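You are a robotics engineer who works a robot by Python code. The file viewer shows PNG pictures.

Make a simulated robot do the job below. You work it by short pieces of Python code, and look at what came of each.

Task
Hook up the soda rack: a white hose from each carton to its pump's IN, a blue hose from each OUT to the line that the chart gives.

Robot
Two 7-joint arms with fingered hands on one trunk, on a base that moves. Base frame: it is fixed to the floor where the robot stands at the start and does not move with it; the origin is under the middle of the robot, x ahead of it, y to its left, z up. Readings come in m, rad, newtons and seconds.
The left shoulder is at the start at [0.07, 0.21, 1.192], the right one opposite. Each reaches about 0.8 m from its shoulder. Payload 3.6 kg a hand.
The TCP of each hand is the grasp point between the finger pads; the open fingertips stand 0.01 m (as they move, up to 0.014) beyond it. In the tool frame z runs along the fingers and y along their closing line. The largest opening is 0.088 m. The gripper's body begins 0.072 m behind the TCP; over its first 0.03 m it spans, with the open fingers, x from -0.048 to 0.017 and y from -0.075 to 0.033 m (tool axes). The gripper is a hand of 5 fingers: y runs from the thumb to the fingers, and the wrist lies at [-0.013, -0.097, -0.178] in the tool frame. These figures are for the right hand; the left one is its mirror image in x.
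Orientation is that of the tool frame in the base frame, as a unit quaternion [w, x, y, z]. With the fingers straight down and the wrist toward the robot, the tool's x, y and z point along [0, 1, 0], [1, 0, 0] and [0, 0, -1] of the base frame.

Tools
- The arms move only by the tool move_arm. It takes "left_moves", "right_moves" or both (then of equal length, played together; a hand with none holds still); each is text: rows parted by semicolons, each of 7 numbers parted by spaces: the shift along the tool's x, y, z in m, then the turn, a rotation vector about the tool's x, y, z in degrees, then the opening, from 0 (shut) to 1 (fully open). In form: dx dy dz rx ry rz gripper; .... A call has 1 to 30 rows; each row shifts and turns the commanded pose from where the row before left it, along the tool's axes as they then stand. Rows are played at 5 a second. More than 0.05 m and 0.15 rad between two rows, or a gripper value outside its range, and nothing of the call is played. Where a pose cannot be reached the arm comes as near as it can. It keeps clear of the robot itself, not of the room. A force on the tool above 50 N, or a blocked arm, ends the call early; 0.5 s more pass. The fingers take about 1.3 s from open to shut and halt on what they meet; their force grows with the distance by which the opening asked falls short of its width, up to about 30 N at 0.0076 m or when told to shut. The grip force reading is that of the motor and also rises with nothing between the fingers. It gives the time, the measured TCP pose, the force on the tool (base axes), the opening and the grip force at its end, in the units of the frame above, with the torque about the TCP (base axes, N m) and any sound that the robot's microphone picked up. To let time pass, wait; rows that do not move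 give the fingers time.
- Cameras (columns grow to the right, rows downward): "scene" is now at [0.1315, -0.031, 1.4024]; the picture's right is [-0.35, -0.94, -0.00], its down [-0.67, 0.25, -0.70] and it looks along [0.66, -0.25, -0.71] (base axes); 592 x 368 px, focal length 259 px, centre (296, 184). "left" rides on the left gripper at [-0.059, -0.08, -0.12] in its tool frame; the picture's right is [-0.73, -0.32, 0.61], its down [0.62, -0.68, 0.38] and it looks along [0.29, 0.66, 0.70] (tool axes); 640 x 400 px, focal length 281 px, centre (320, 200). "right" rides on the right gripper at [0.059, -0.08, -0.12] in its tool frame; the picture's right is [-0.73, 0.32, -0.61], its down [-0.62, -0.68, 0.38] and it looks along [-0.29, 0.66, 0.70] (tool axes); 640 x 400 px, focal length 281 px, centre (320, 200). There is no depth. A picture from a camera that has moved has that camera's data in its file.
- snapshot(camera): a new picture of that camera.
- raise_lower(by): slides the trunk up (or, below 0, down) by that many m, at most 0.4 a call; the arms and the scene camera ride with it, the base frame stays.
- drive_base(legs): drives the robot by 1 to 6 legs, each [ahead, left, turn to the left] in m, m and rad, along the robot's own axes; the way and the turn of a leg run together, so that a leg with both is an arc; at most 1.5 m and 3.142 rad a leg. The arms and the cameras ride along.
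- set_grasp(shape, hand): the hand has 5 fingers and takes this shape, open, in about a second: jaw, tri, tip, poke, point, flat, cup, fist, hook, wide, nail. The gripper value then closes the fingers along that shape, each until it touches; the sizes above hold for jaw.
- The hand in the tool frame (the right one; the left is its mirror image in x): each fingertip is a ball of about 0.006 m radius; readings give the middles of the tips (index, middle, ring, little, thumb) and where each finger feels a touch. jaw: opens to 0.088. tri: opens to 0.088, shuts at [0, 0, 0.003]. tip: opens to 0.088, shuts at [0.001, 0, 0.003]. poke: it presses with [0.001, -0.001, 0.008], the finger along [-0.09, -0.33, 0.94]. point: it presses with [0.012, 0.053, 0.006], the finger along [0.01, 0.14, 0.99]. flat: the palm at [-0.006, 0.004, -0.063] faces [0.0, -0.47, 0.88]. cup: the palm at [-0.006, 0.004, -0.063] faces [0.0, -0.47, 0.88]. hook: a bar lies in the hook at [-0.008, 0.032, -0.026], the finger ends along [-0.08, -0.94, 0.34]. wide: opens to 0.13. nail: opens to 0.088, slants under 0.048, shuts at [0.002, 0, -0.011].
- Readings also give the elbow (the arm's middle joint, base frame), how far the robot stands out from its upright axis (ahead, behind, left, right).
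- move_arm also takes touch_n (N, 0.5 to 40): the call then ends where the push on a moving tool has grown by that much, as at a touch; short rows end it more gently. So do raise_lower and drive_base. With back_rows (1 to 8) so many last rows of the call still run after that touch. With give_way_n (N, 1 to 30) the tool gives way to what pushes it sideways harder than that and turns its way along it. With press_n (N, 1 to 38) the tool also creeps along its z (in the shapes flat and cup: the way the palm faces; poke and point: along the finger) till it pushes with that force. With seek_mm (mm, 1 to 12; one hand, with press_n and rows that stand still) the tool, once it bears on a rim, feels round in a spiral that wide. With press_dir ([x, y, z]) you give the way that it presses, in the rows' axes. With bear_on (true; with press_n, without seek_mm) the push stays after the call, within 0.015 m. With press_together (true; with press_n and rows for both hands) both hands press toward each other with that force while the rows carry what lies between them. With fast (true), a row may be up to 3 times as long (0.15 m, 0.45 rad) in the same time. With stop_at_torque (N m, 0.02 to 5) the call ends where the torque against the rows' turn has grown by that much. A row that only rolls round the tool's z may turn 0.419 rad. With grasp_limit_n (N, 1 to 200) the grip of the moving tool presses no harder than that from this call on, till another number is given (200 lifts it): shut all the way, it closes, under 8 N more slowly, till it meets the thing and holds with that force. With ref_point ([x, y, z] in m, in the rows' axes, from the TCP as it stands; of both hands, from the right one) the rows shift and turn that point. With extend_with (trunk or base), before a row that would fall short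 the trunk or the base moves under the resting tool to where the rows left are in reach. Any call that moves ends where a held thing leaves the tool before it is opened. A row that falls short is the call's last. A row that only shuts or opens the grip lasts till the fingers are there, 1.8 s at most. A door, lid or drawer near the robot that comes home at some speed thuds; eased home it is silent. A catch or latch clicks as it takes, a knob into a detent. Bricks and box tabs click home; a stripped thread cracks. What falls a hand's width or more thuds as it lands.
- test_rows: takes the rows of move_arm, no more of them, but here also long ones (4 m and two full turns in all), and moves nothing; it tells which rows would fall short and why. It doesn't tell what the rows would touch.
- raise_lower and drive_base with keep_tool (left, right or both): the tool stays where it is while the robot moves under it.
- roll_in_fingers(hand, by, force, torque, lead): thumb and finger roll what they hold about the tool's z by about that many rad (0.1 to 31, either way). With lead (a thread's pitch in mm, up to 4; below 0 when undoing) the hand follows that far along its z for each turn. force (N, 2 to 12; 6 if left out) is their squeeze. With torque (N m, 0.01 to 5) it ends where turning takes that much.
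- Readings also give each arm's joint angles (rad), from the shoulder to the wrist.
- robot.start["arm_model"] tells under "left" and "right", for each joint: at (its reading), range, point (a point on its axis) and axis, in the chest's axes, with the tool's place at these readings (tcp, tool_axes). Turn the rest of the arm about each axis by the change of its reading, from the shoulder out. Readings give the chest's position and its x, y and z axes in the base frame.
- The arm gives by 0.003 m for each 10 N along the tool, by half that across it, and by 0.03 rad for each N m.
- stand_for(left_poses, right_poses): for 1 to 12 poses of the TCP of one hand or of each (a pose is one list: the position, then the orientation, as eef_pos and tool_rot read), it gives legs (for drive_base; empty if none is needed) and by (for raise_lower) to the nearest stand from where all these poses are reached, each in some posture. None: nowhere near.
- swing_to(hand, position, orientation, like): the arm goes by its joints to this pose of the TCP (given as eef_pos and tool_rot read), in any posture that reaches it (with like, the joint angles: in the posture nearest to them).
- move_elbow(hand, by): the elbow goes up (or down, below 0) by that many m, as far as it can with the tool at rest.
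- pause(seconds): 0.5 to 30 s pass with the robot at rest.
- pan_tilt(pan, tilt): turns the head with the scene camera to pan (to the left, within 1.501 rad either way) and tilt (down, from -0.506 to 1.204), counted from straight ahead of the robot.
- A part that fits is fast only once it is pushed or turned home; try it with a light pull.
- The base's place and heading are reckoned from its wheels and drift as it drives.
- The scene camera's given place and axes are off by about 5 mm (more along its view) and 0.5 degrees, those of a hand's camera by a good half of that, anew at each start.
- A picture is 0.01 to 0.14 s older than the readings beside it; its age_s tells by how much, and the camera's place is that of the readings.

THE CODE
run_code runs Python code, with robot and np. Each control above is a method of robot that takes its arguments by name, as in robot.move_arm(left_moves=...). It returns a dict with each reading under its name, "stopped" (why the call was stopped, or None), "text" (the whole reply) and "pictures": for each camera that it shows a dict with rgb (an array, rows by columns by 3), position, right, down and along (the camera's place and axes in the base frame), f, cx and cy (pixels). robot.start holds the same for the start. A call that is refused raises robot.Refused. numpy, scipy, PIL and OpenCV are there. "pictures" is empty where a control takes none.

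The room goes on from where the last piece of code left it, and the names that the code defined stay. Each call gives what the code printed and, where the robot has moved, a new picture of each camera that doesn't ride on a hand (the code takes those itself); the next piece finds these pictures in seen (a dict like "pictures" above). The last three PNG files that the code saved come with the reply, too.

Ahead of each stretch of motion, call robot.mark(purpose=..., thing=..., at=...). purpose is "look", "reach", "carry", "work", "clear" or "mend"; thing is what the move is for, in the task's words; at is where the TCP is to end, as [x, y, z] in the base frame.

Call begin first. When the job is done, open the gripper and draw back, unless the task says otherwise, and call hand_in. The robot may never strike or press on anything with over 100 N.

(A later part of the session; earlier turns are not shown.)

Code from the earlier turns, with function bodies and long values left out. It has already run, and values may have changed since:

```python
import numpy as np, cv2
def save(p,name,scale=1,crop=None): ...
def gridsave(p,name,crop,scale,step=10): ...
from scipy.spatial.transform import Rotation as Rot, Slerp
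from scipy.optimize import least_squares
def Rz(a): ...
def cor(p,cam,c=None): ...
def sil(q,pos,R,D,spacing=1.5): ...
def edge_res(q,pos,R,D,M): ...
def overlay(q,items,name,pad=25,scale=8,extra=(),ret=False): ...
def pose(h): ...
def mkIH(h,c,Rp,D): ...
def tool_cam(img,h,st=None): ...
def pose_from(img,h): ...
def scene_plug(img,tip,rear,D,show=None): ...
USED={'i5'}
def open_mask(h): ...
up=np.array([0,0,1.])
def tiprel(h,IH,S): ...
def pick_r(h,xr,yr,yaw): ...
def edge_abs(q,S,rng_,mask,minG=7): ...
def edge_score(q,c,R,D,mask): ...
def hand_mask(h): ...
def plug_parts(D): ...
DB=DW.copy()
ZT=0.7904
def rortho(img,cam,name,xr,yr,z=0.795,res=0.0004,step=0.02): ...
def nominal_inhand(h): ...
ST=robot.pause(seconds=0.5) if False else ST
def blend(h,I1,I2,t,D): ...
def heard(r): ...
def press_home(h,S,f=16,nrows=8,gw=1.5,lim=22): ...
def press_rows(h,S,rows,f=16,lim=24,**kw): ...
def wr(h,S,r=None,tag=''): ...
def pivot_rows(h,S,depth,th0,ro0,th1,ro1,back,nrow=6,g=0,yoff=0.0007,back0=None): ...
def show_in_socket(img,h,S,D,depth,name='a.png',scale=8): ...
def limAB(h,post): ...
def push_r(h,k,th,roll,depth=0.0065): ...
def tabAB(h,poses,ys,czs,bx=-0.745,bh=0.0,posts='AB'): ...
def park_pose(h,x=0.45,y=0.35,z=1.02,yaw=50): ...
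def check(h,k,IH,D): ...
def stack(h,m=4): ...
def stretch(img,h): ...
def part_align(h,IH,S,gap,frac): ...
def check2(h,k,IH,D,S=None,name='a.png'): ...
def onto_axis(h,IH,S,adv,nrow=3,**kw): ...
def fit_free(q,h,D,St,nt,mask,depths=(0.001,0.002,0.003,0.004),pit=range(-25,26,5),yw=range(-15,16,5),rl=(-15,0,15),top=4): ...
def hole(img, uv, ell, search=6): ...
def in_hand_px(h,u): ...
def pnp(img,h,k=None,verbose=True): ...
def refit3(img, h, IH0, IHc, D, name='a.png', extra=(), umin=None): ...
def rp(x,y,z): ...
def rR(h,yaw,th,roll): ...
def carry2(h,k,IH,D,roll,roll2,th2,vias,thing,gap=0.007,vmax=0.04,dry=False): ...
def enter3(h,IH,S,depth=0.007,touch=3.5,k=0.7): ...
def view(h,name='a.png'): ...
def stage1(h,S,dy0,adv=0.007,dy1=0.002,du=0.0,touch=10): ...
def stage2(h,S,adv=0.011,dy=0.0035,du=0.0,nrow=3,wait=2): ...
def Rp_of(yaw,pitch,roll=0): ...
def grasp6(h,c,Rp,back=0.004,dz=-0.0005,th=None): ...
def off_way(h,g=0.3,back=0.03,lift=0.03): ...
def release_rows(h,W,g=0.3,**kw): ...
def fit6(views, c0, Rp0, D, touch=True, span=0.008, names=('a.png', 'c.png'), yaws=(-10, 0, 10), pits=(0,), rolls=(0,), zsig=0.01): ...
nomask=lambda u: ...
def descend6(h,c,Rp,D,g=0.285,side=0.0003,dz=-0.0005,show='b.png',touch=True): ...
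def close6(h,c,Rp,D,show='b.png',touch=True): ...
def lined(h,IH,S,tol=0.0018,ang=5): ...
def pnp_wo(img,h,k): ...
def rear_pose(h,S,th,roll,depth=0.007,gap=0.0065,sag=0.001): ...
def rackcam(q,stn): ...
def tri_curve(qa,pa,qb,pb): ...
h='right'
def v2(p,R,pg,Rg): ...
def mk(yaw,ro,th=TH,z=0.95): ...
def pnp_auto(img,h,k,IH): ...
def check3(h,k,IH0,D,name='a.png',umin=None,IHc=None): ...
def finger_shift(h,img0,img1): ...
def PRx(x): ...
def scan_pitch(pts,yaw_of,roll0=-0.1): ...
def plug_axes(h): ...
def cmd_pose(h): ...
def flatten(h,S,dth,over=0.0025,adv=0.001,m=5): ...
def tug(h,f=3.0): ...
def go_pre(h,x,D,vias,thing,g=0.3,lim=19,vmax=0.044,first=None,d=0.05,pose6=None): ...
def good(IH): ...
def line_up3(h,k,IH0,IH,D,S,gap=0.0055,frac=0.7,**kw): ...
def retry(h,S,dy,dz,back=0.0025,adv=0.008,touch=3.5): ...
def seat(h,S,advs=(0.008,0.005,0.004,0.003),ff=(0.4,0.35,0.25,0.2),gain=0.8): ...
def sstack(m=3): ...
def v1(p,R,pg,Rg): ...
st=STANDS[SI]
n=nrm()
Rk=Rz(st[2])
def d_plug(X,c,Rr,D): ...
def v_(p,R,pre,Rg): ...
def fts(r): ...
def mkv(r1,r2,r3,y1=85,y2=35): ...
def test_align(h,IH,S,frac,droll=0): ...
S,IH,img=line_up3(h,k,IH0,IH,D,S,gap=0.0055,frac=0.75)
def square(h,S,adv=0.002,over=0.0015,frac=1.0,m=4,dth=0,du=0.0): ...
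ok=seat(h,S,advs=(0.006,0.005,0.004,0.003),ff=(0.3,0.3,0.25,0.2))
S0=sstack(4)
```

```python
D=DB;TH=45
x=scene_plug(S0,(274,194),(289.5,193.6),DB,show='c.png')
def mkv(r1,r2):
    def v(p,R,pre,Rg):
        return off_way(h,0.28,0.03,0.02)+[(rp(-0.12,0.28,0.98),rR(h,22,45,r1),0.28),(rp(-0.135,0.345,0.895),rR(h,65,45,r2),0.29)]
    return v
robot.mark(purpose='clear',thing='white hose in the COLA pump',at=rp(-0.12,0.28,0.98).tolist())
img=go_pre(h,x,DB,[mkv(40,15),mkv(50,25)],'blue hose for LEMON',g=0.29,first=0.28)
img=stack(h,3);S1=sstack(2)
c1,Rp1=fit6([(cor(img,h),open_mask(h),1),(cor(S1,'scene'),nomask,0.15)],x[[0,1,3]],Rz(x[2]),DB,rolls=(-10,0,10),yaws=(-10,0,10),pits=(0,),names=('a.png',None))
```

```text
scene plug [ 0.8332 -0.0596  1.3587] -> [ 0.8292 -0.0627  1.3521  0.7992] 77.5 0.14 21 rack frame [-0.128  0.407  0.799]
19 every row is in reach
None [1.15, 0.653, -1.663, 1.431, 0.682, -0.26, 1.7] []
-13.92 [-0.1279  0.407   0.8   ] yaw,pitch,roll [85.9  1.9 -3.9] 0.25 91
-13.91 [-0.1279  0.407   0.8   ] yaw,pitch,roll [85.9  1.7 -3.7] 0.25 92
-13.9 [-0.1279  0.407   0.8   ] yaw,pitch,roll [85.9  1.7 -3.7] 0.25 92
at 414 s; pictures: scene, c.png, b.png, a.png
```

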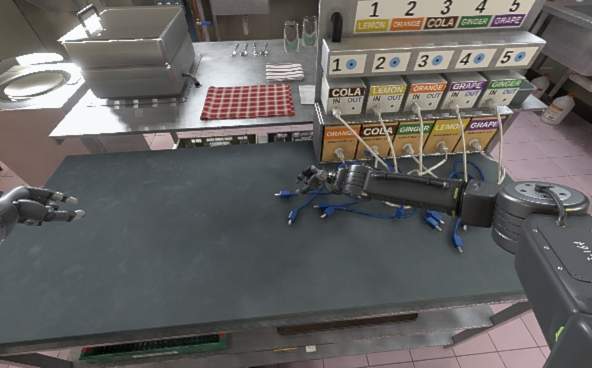

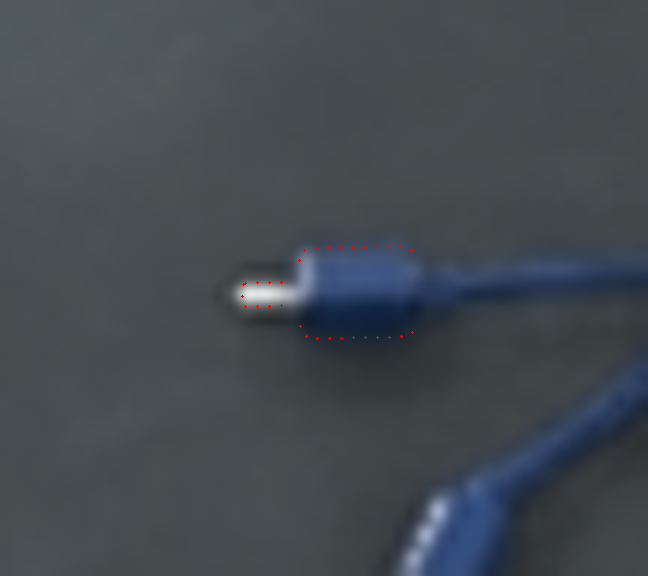

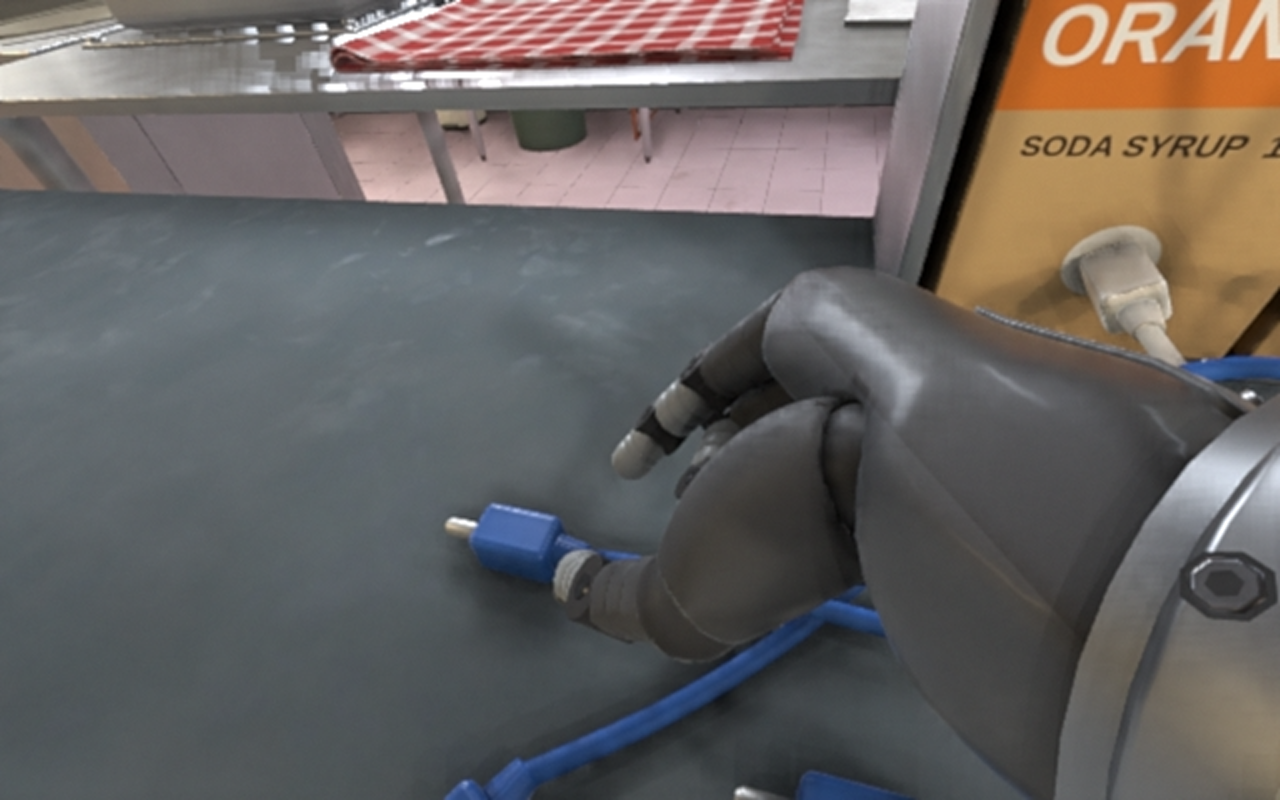

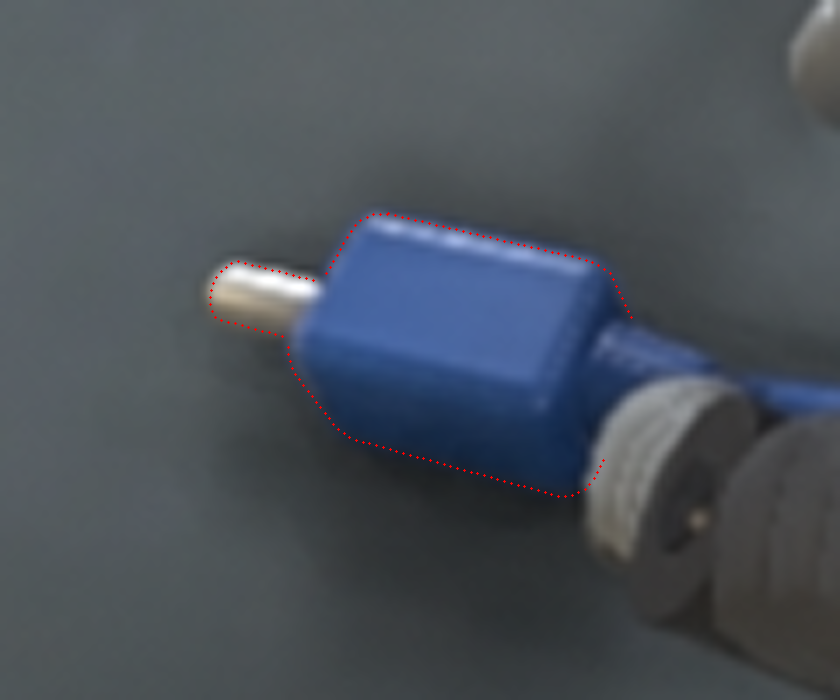

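```python
TH=46
Rf=Rz(np.radians(86)+st[2]);c1[2]=0.7994
IH0=descend6(h,c1,Rf,DB,g=0.285,dz=0.0);print(good(IH0))
```

```text
down: err mm [ 0.5 -0.3 -0.5] F [0.0, -0.3, 1.3] None None
closed: w 0.0081 gf 19.0 [[0.0016, 0.0059, 0.0044], None, None, None, [-0.0005, -0.0117, 0.0029]] [[0.0, 0.0094, 0.0041], [0.0004, -0.014, 0.0035]]
in hand: offset mm [ 6.6  0.6 -2.8] rot [ 0.4 -2.3  0.2] 0.32
False
at 417 s; pictures: scene, b.png
```

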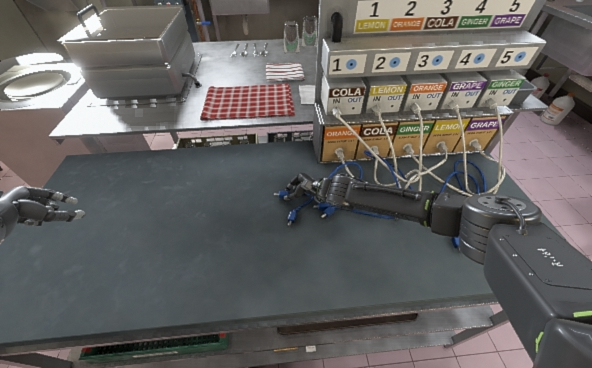

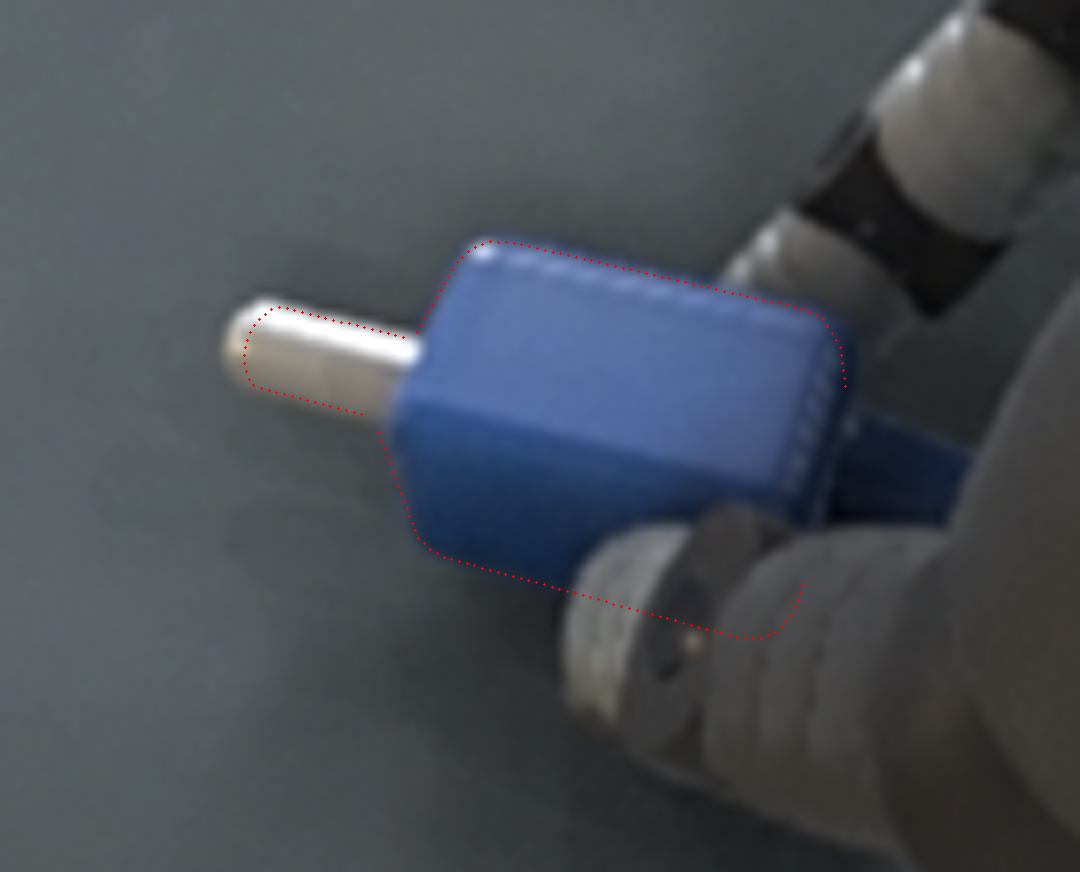

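```python
img2=stack(h,5);gridsave(img2,'a.png',(230,205,350,300),10,5)
```

```text
at 417 s; pictures: a.png
```

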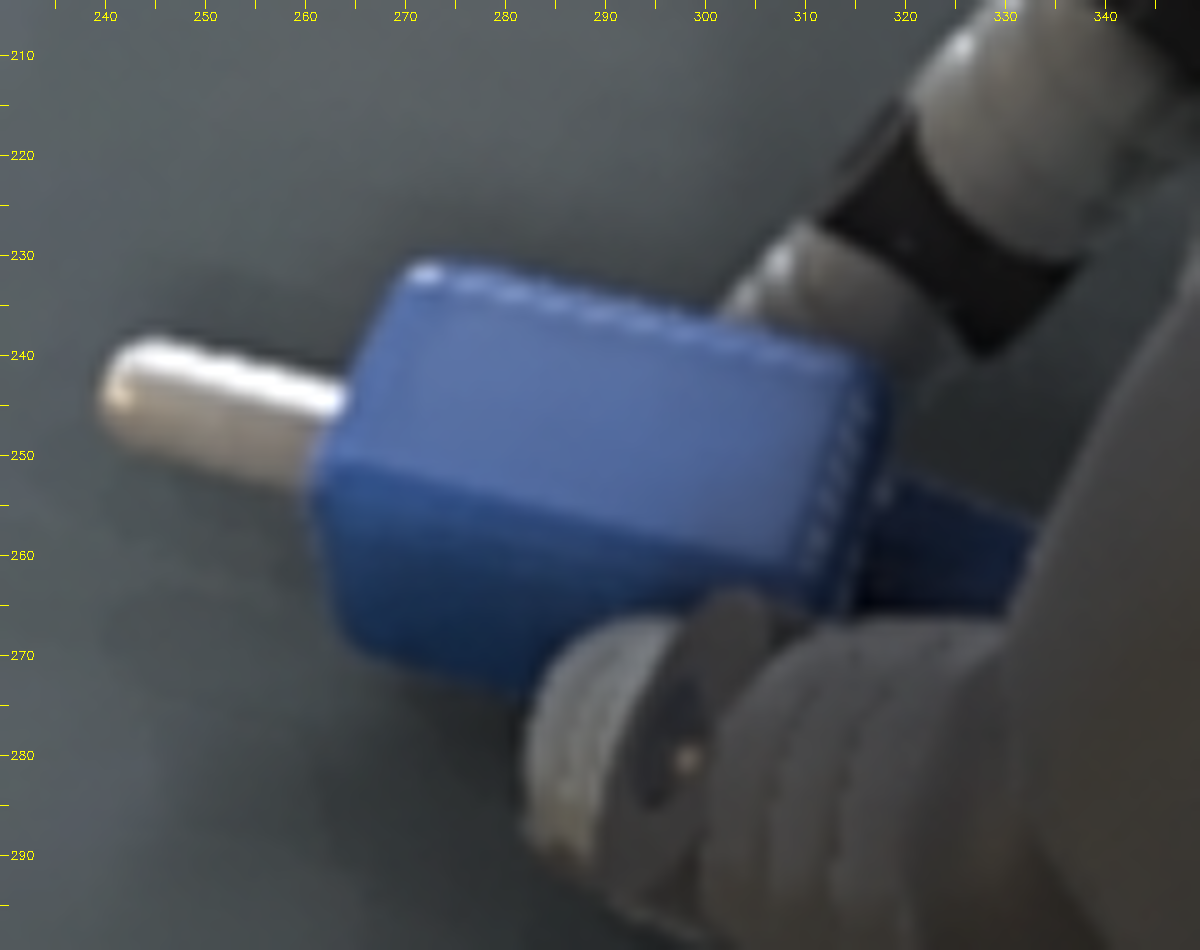

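```python
def fit_hand(img,h,D,ycen=None,show='b.png',dxs=np.arange(-0.004,0.0101,0.002),pits=(-0.25,-0.12,0,0.12),touch=False,yaw0=0.0,ret=False):
    q=tool_cam(img,h);mask=hand_mask(h);c0,R0=nominal_inhand(h);p,R=pose_from(img,h);V=np.concatenate(plug_parts(D)[:2])
    if ycen is None:ft=np.array(ST[h+'_fingertips']);ycen=(ft[0,1]+ft[4,1])/2
    c0=c0+[0,ycen,0]
    def PR(x):return c0+R0@x[:3],R0@Rot.from_rotvec(x[3:]).as_matrix()
    cand=sorted([(-edge_score(q,*PR(np.r_[dx,0,dz,0,pt,yaw0]),D,mask),dx,dz,pt) for dx in dxs for dz in (-0.002,0,0.002,0.004) for pt in pits]);sols=[]
    for _,dx,dz,pt in cand[:4]:
        x=np.r_[dx,0,dz,0,pt,yaw0]
        for it in range(5):
            M=edge_abs(q,sil(q,*PR(x),D,1.0),3 if it<2 else 1.5,mask)
            def f(x):
                cc,Rr=PR(x);lo=((V@Rr.T+cc)@R.T+p)[:,2].min()-ZT
                return np.r_[edge_res(q,cc,Rr,D,M),x[:3]/[0.01,0.0004,0.005],(x[3:]-[0,0,yaw0])/[0.03,0.3,0.02],lo/0.0012 if touch else 0]
            s=least_squares(f,x,loss='soft_l1',f_scale=0.5,x_scale=[1e-3]*3+[.03]*3,max_nfev=12);x=s.x
        sols.append((-edge_score(q,*PR(x),D,mask)+s.cost/len(M)*10,x,np.std(s.fun[:-7]),len(M)))
    sols.sort(key=lambda t:t[0])
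    for sc,x,e,m in sols:
        cc,Rr=PR(x);print(round(sc,2),(x[:3]*1e3).round(1),np.degrees(x[3:]).round(1),round(e,2),m,'low',round((((V@Rr.T+cc)@R.T+p)[:,2].min()-ZT)*1e3,1))
    I=mkIH(h,*PR(sols[0][1]),D);I['img']=img
    print('pinch in plug frame',(I['R'].T@(np.array([0,ycen,0.003])-I['c'])*1e3).round(1))
    overlay(q,[(I['c'],I['R'],D)],show,30,8);return I
I1=fit_hand(img2,h,DB,show='a.png')
DB2=DB.copy();DB2[5]=0.002
I2=fit_hand(img2,h,DB2,show='b.png')
```

```text
-14.89 [ 6.8 -1.9 -3.1] [-0.6 -7.3  3.2] 0.31 118 low -5.4
-14.88 [ 6.8 -1.9 -3.1] [-0.6 -7.3  3.2] 0.32 118 low -5.3
-14.83 [ 6.6 -1.6 -2.7] [-0.7 -6.9  2.8] 0.33 116 low -4.8
-14.73 [ 6.6 -1.6 -2.7] [-0.7 -6.8  2.8] 0.33 116 low -4.8
pinch in plug frame [-9.5  2.4  3.8]
-14.08 [ 8.3 -3.8 -6.6] [-1.8 -5.1  1.5] 0.39 112 low -8.7
-14.05 [ 9.3 -4.8 -8.1] [ -0.8 -13.    6.4] 0.37 119 low -11.6
-14.05 [ 9.3 -4.8 -8.1] [ -0.8 -13.1   6.4] 0.37 119 low -11.6
-13.79 [ 4.2 -0.  -0.3] [-11.4 -10.6   3.5] 0.31 113 low -4.3
pinch in plug frame [-10.9   3.9   7.1]
at 417 s; pictures: a.png, b.png
```

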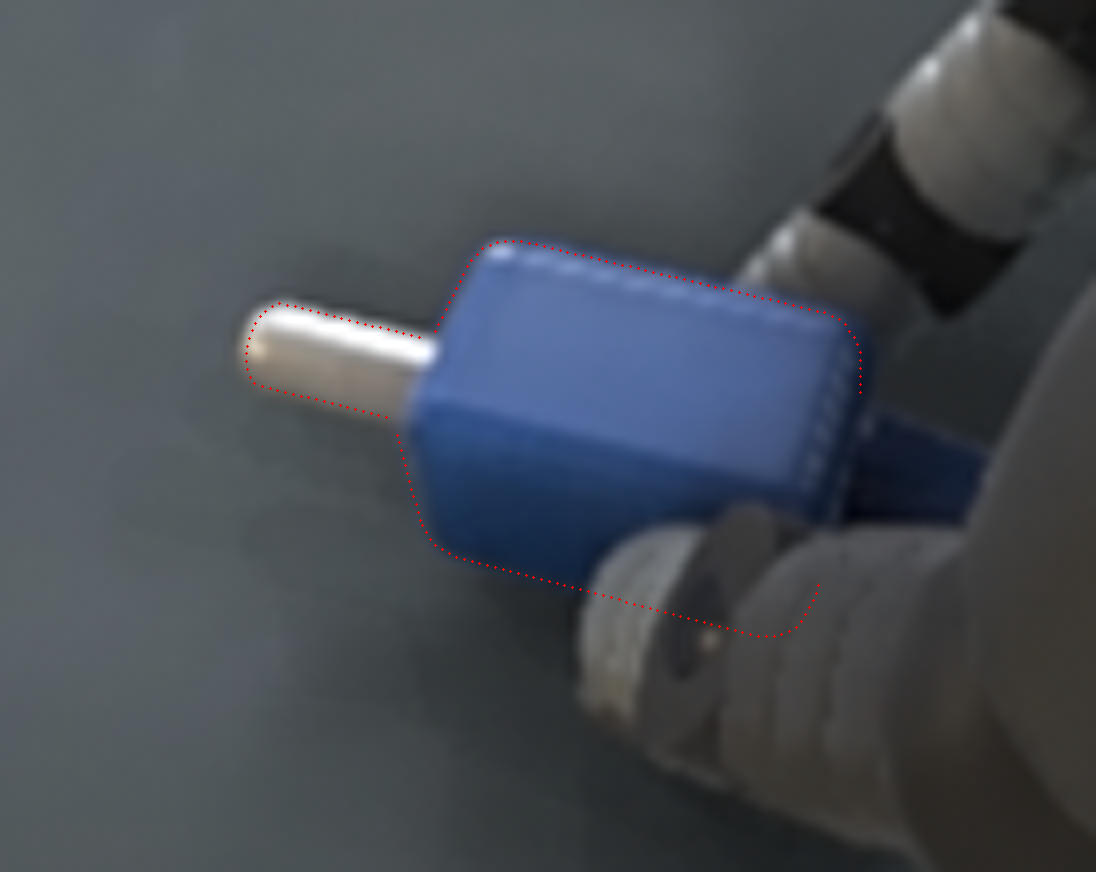

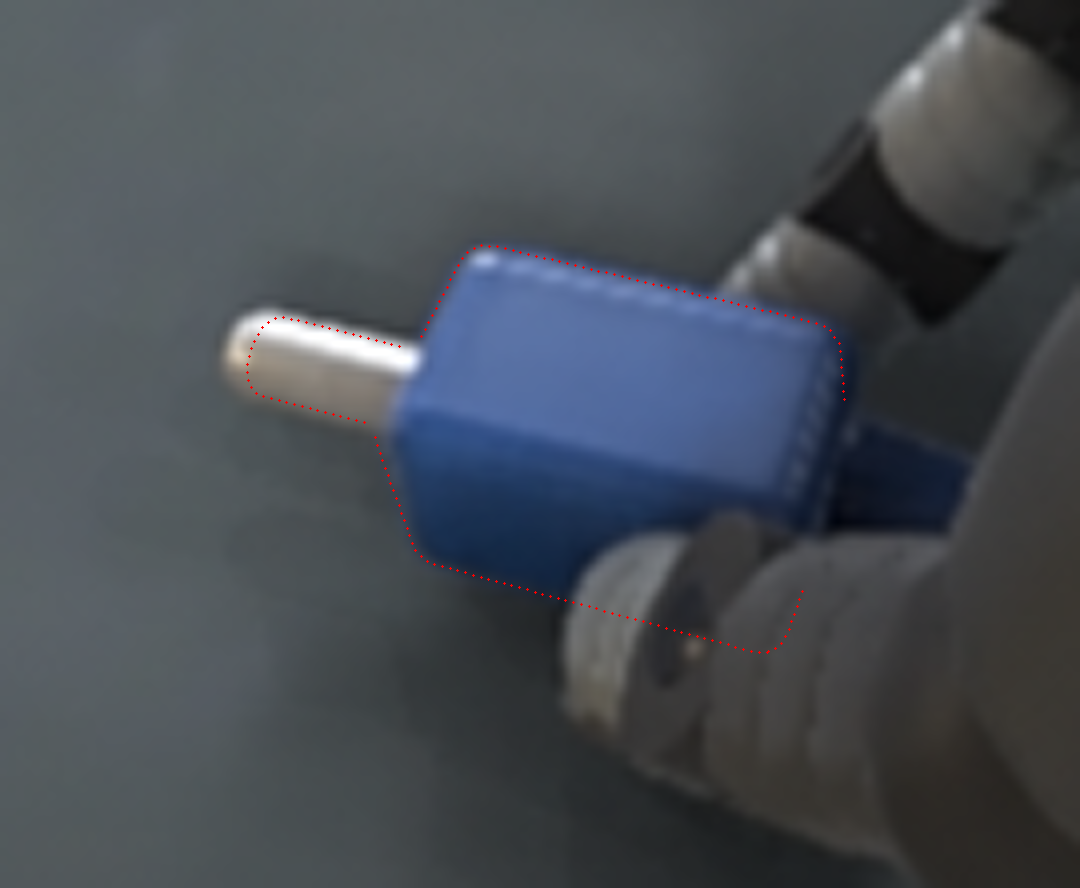

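```python
qa=cor(img,h);qb=cor(img2,h);p2,R2=pose_from(img2,h);ma=open_mask(h);mb=hand_mask(h)
def mkD(d):return np.array([d[0],d[1],d[2],d[3],d[4],d[5]])
def PRw(x,D):
    Rr=Rz(x[2])@Rot.from_rotvec([0,x[3],0]).as_matrix();V=np.concatenate(plug_parts(D)[:2]);return np.array([x[0],x[1],ZT-(V@Rr.T)[:,2].min()]),Rr
yw=np.radians(86)+st[2]
for init in ([0.0282,0.0165,0.0165,0.0137,0.0029,0.002],[0.028,0.0175,0.0175,0.0137,0.0029,0.0032]):
    cb0=c1+Rf@[0.003,0.002,0]
    X=np.r_[c1[:2],yw,0,cb0[:2],yw,-0.08,init]
    for it in range(8):
        Dx=X[8:];Ma=edge_abs(qa,sil(qa,*PRw(X[:4],Dx),Dx,1.0),2 if it<3 else 1.2,ma);Mb=edge_abs(qb,sil(qb,*PRw(X[4:8],Dx),Dx,1.0),3 if it<3 else 1.2,mb)
        def f(X):
            Dx=X[8:];cb_,Rb_=PRw(X[4:8],Dx)
            return np.r_[edge_res(qa,*PRw(X[:4],Dx),Dx,Ma),edge_res(qb,cb_,Rb_,Dx,Mb),X[3]/0.005,(X[6]-yw)/0.03,(Dx[1]-Dx[2])/0.0002,((R2.T@(cb_-p2))[1]+0.0023)/0.002,(Dx-init)/0.004]
        s=least_squares(f,X,loss='soft_l1',f_scale=0.5,x_scale=np.r_[[1e-3,1e-3,.03,.03]*2,[1e-3]*6],max_nfev=20);X=s.x
    cb_,Rb_=PRw(X[4:8],X[8:])
    print((X[8:]*1e3).round(2),'pitch',np.degrees(X[[3,7]]).round(1),'yaw',np.degrees(X[[2,6]]-st[2]).round(1),'moved',(Rf.T@(cb_-PRw(X[:4],X[8:])[0])*1e3).round(1),'y in tool',round((R2.T@(cb_-p2))[1]*1e3,1),np.std(s.fun[:len(Ma)]).round(2),np.std(s.fun[len(Ma):len(Ma)+len(Mb)]).round(2))
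    print(' pinch in plug',(Rb_.T@(p2+R2@[0,-0.0023,0.003]-cb_)*1e3).round(1))
    if init[5]==0.002:Xs=X.copy();overlay(qa,[(*PRw(X[:4],X[8:]),X[8:])],'a.png',25,9);overlay(qb,[(cb_,Rb_,X[8:])],'b.png',25,9)
```

```text
[26.55 16.63 16.64 13.91  2.78  2.63] pitch [ 0.  -5.9] yaw [87.4 88.8] moved [2.9 4.  1. ] y in tool -3.0 0.3 0.19
 pinch in plug [-8.2 -0.3 -1.1]
[26.54 16.65 16.66 13.83  2.77  2.7 ] pitch [ 0.  -6.2] yaw [87.5 89. ] moved [2.8 4.  1.1] y in tool -3.0 0.28 0.19
 pinch in plug [-8.2 -0.3 -1.1]
at 417 s; pictures: a.png, b.png
```

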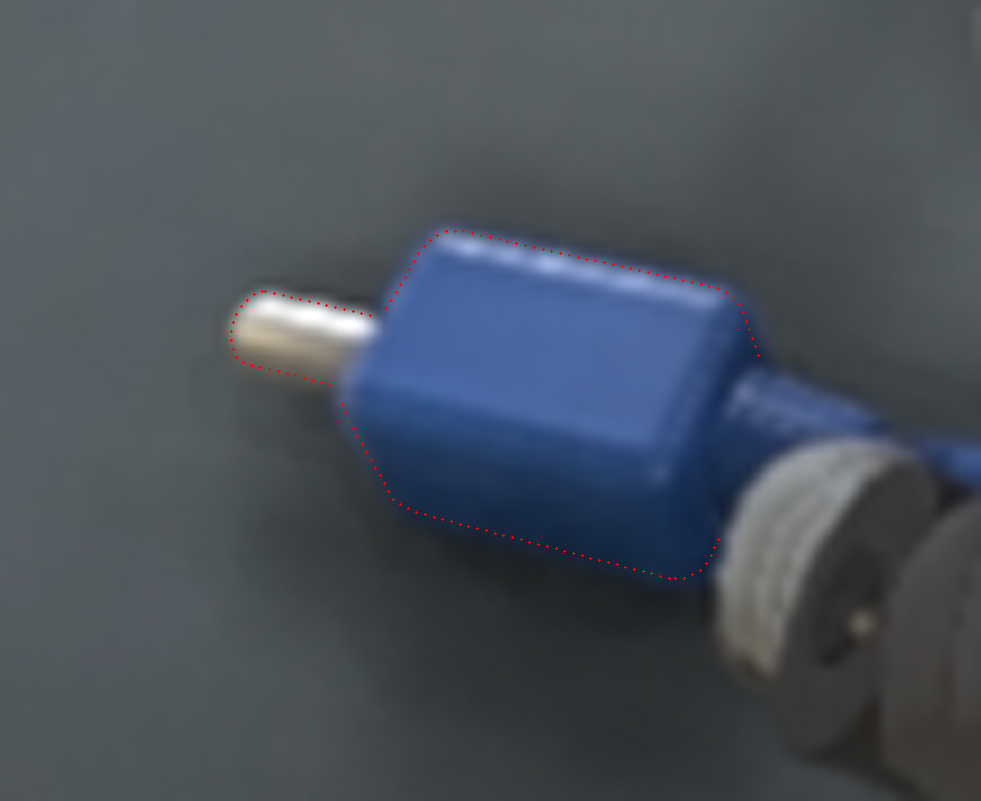

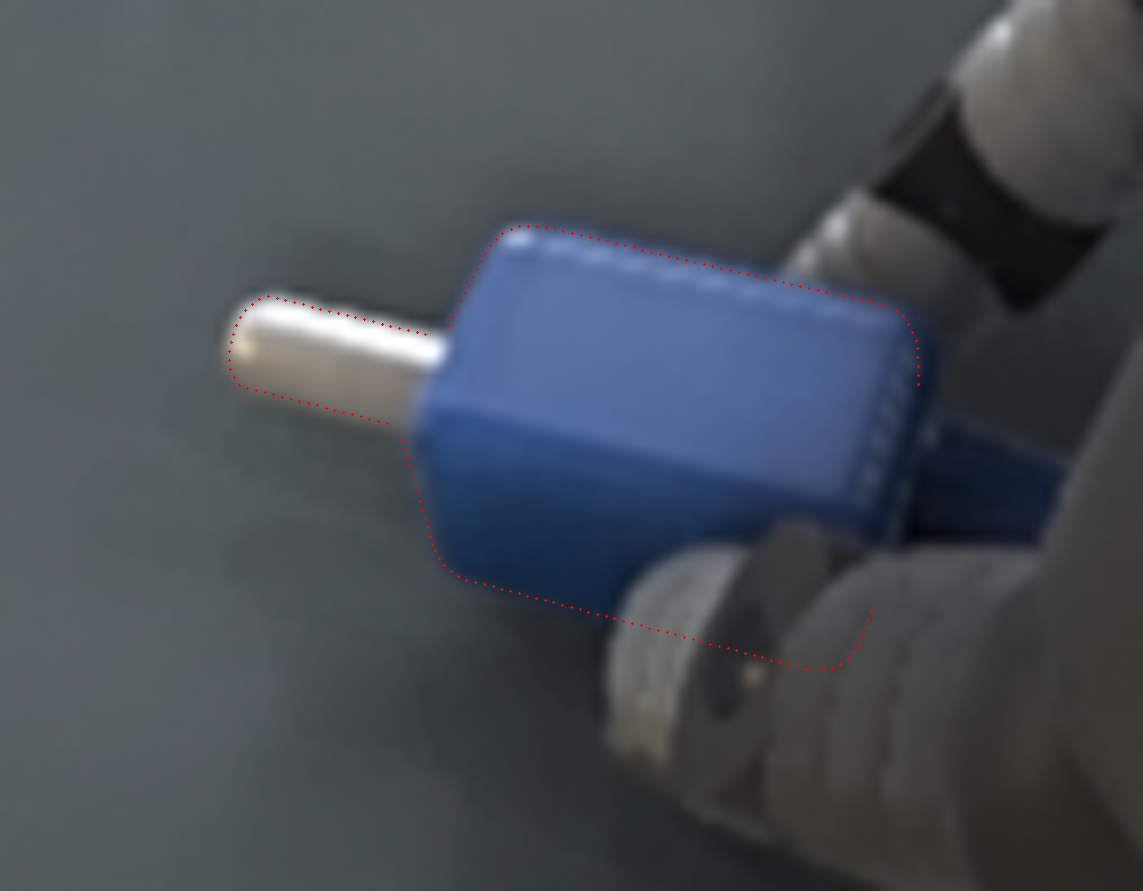

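```python
DB[:]=[0.0266,0.01665,0.01665,0.0139,0.0028,0.00265];D=DB
cb_,Rb_=PRw(Xs[4:8],DB);IH0=mkIH(h,R2.T@(cb_-p2),R2.T@Rb_,DB);IH0['img']=img2;print(IH0['x'].round(4))
k='o2';TH=45
def mkv(r1,r2,r3,y1=60,y2=25):
    def v(p,R,pi,Ri):
        return [(p+up*0.045,R,0),(rp(-0.17,0.33,0.895),rR(h,y1,45,r1),0),(rp(-0.185,0.21,0.96),rR(h,y2,45,r2),0),(rp(-0.15,0.105,0.99),rR(h,4,43,r3),0),(pi-n*0.05+up*0.006,Ri,0),(pi-n*0.012,Ri,0)]
    return v
for ro in (22,28):
    r=carry2(h,k,IH0,D,ro,ro,48,[mkv(15,28,ro+3),mkv(25,45,ro+10),mkv(25,45,ro+10,70,40)],'blue hose to the LEMON pump OUT')
    if r is not None:break
if r is not None:
    S,IH,img=check3(h,k,IH0,D)
    save(img,'b.png',2)
```

```text
[ 0.0048  0.003   0.0014  0.0021 -0.1058  0.047 ]
18 rows 18 +5: every row is in reach
carried None F [-0.1, 1.5, -0.8] w 0.0056 gf 19.2 q [1.354, 0.728, -1.311, 1.175, 0.81, -1.3, 2.468] [[0.0, 0.0094, 0.0041], [0.0015, -0.0144, 0.003]] []
pnp {'o3': [0.0, -0.0]} shift [ 0.1  0.2 -0.1] along ray 0.1 +- 1.8
thumb [ 1.8 -0.4] 0.75 index [-0.4 -0.8] 0.68 -> yaw -4.6 | fit slip [-0.3  0.4  1.2] roll,pitch,yaw [ 0.6 -9.6 -4.1] 143 0.45
tip rel [-7.2 -5.7  5.1] axis off [-7.8  7.5] hand tilt 40.2
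at 422 s; pictures: scene, a.png, b.png
```

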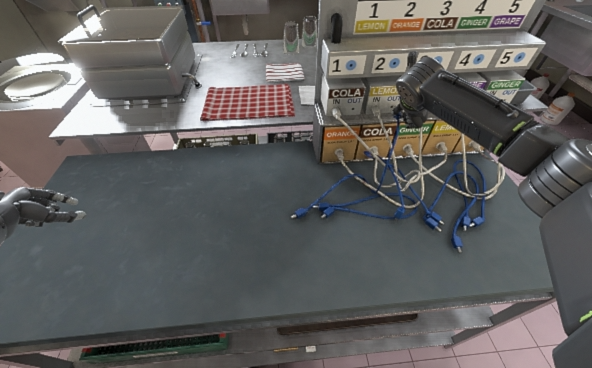

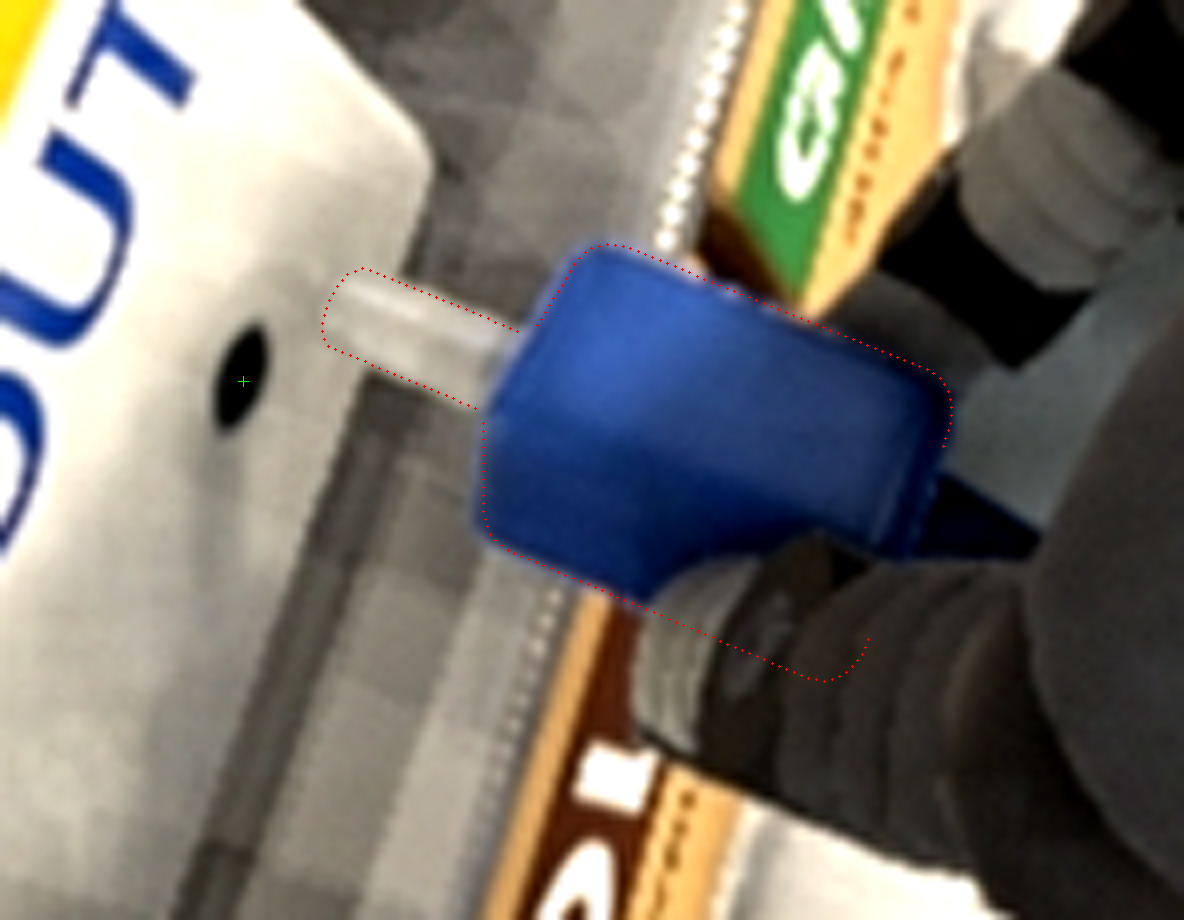

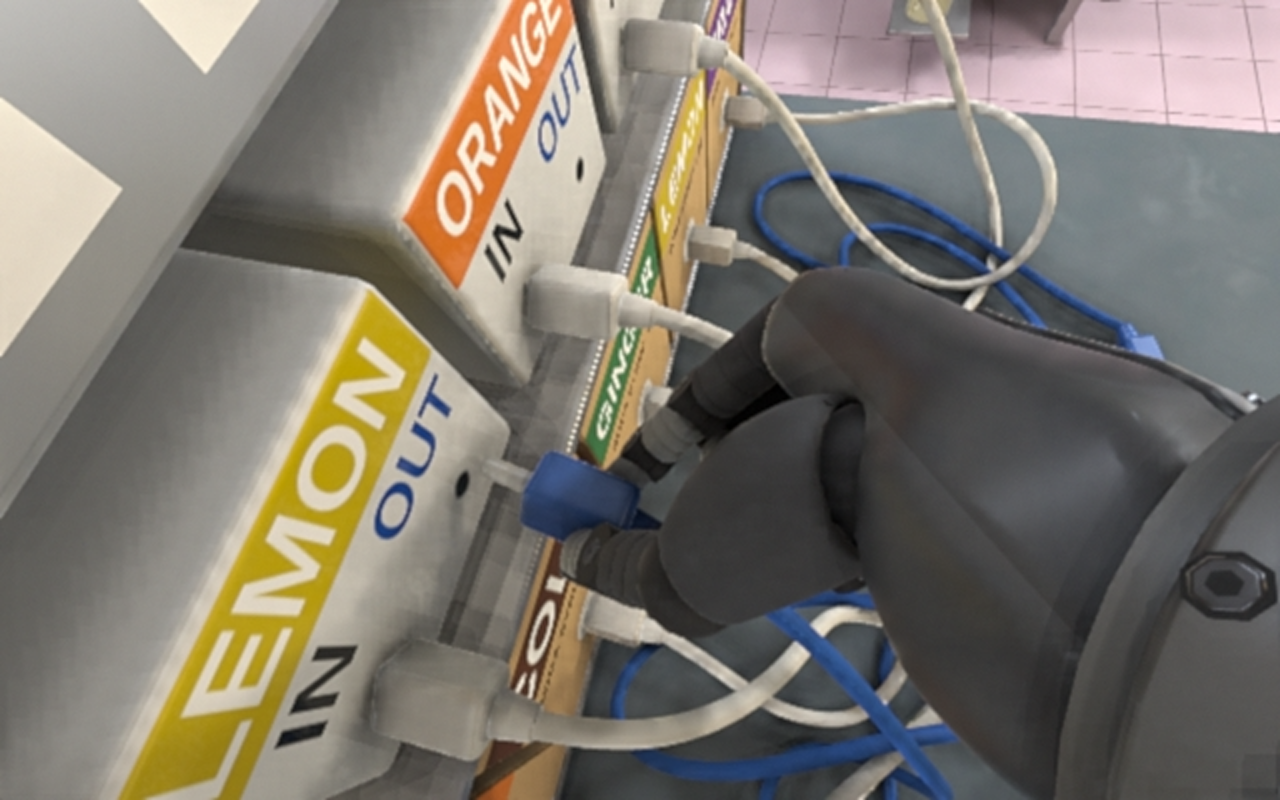

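```python
S=pnp(img,h,k);print(tiprel(h,IH,S).round(1));print(test_align(h,IH,S,0.75))
S_,IH,img=line_up3(h,k,IH0,IH,D,S,gap=0.006,frac=0.75)
S2=pnp(img,h,k);print('tip rel',tiprel(h,IH,S2).round(1),tiprel(h,IH,S).round(1))
```

```text
pnp {'o2': [0.0, 0.0], 'o3': [-0.1, -0.0]} shift [0.3 0.1 0. ] along ray 0.1 +- 0.8
[-7.4 -5.6  5.1]
every row is in reach
F [-0.3, 0.4, 0.1] gf 18.8 0.0055 [[0.0, 0.0094, 0.0041], [0.0014, -0.0145, 0.0035]]
pnp {'o2': [-0.0, -0.0], 'o3': [0.0, 0.0]} shift [ 0.2 -0.7  0.6] along ray -0.4 +- 0.8
thumb [ 1.7 -0.3] 0.75 index [-0.2 -0.8] 0.77 -> yaw -4.0 | fit slip [-0.1  0.5  1. ] roll,pitch,yaw [ -4.9 -16.8  -2.6] 153 0.35
tip rel [-6.9 -0.1  4.4] axis off [-1.9  9.4] hand tilt 32.7
pnp {'o2': [-0.0, -0.0], 'o3': [0.0, 0.0]} shift [ 0.2 -0.7  0.6] along ray -0.4 +- 0.8
tip rel [-6.9 -0.1  4.4] [-7.  -0.9  5. ]
at 423 s; pictures: scene, b.png
```

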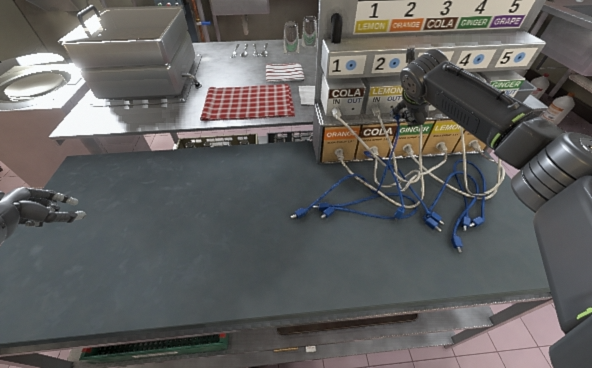

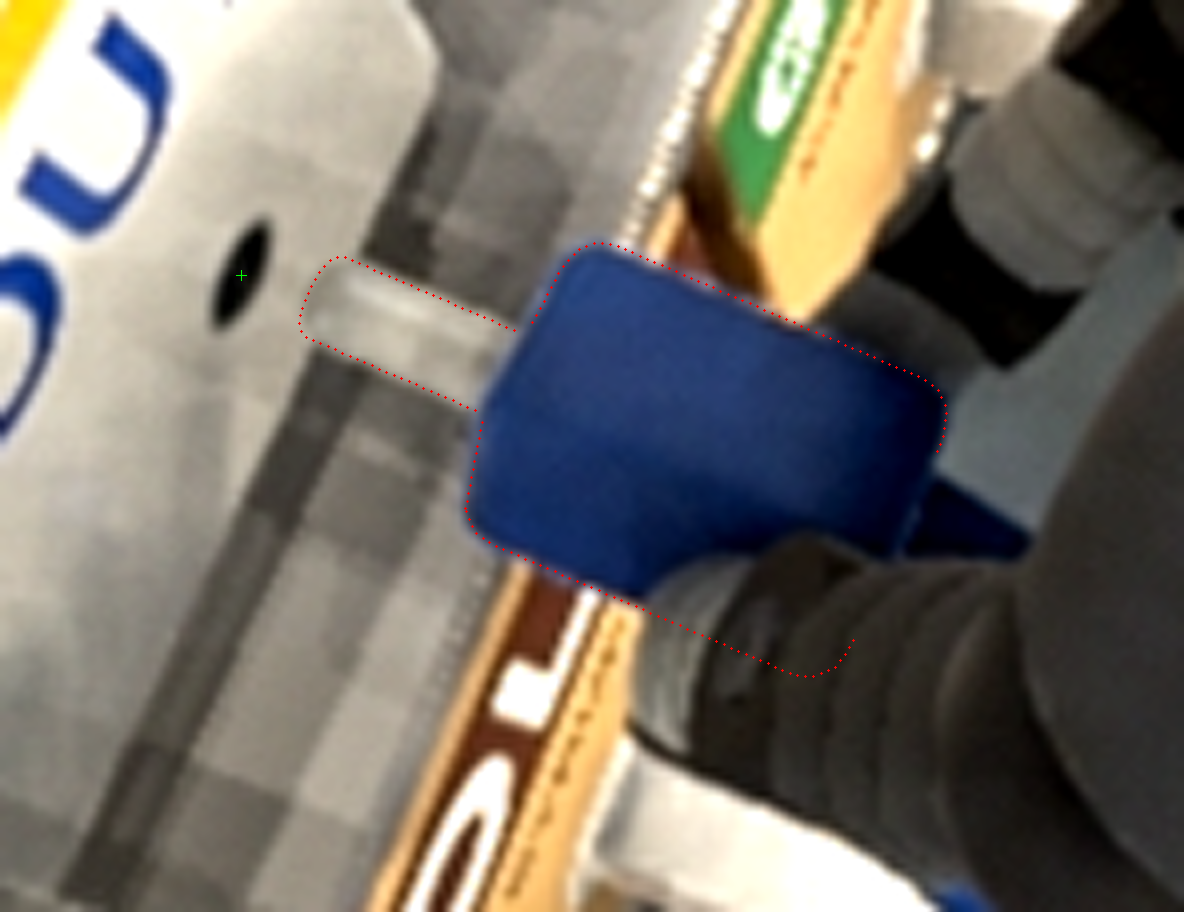

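```python
S=S2
robot.mark(purpose='work',thing='blue hose into the LEMON pump OUT',at=(pose(h)[0]+n*0.02).tolist())
r=enter3(h,IH,S,depth=0.005,k=0.9,touch=3);view(h)
```

```text
enter stopped in row 6 ( pinch rel [-34.2  -1.7 -11.9] F [-1.5 -0.6 -0.1] Ftool [-1.2  0.6 -0.9] M [0.03 0.01 0.03] gf 18.8 [[0.0, 9.4, 4.1], [-0.7, -13.6, 3.7]] []
  tip rel [ 0.6 -0.9 -2.9]
at 426 s; pictures: scene, a.png
```

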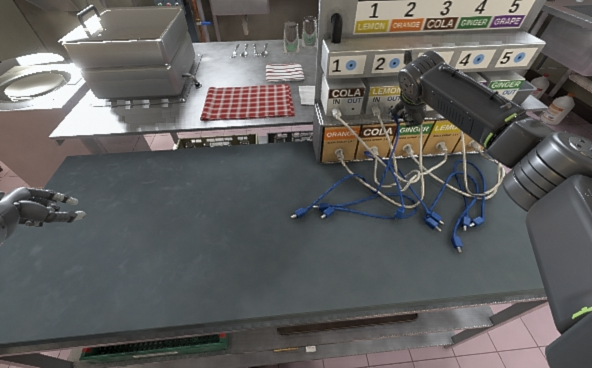

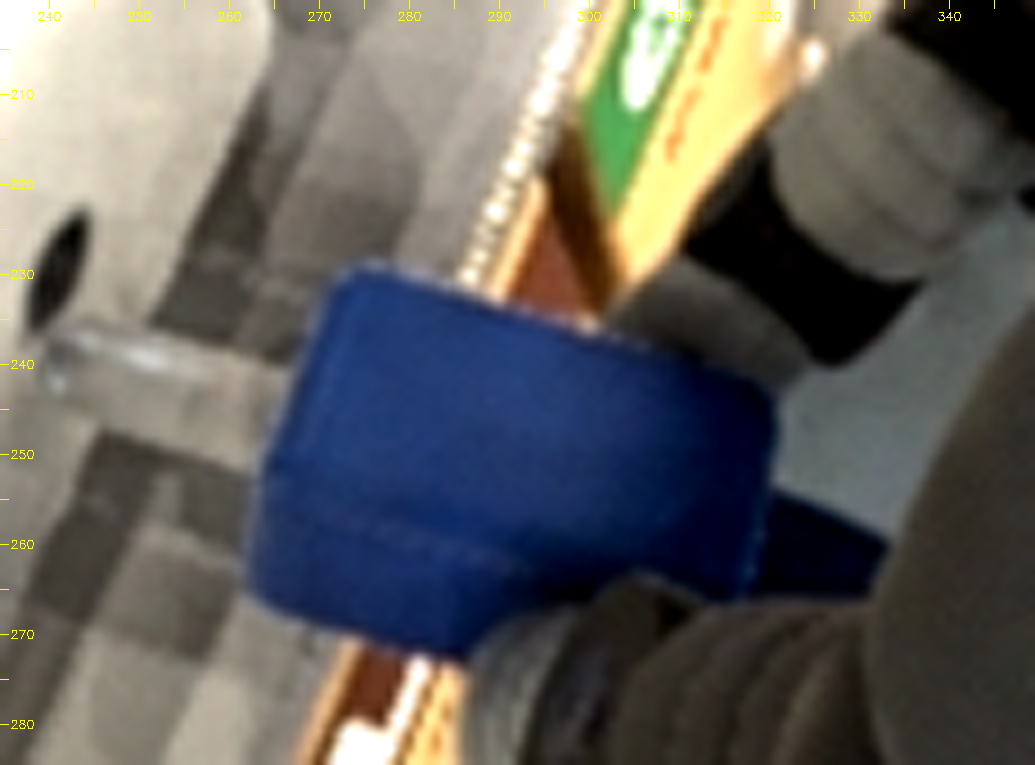

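```python
img=stack(h,4);S3=pnp(img,h,k);p,R=pose(h)
IH=refit3(img,h,IH0,IH0,D,'a.png',extra=[R.T@(S3-p)])
a=Rk.T@R@IH['a'];print('tip rel',tiprel(h,IH,S3).round(1),'axis off',np.degrees(a[1:]).round(1))
q=cor(img,h);t=p+R@IH['tip'];d=t-q['position'];print('ray',(Rk.T@d/np.linalg.norm(d)).round(2),np.linalg.norm(d))
print(ST['chest position'],ST[h+'_joint angles'])
Sc=sstack(4);gridsave(Sc,'b.png',(370,90,420,130),20,5)
```

```text
pnp {'o2': [-0.0, -0.0], 'o3': [0.0, 0.0]} shift [-0.6 -0.1  0.1] along ray -0.3 +- 0.8
thumb [-0.7 -0.4] 0.75 index [-0.3 -0.8] 0.69 -> yaw 0.8 | fit slip [-1.4  0.5  0.5] roll,pitch,yaw [ -9.1 -16.8   2.9] 152 0.38
tip rel [-1.3  3.8 -0.6] axis off [ 4.  11.7]
ray [ 0.34 -0.1  -0.93] 0.1487139311727594
[0.2228, 0.0467, 1.1811] [1.374, 0.66, -1.295, 1.011, 0.899, -1.29, 2.243]
at 426 s; pictures: a.png, b.png
```

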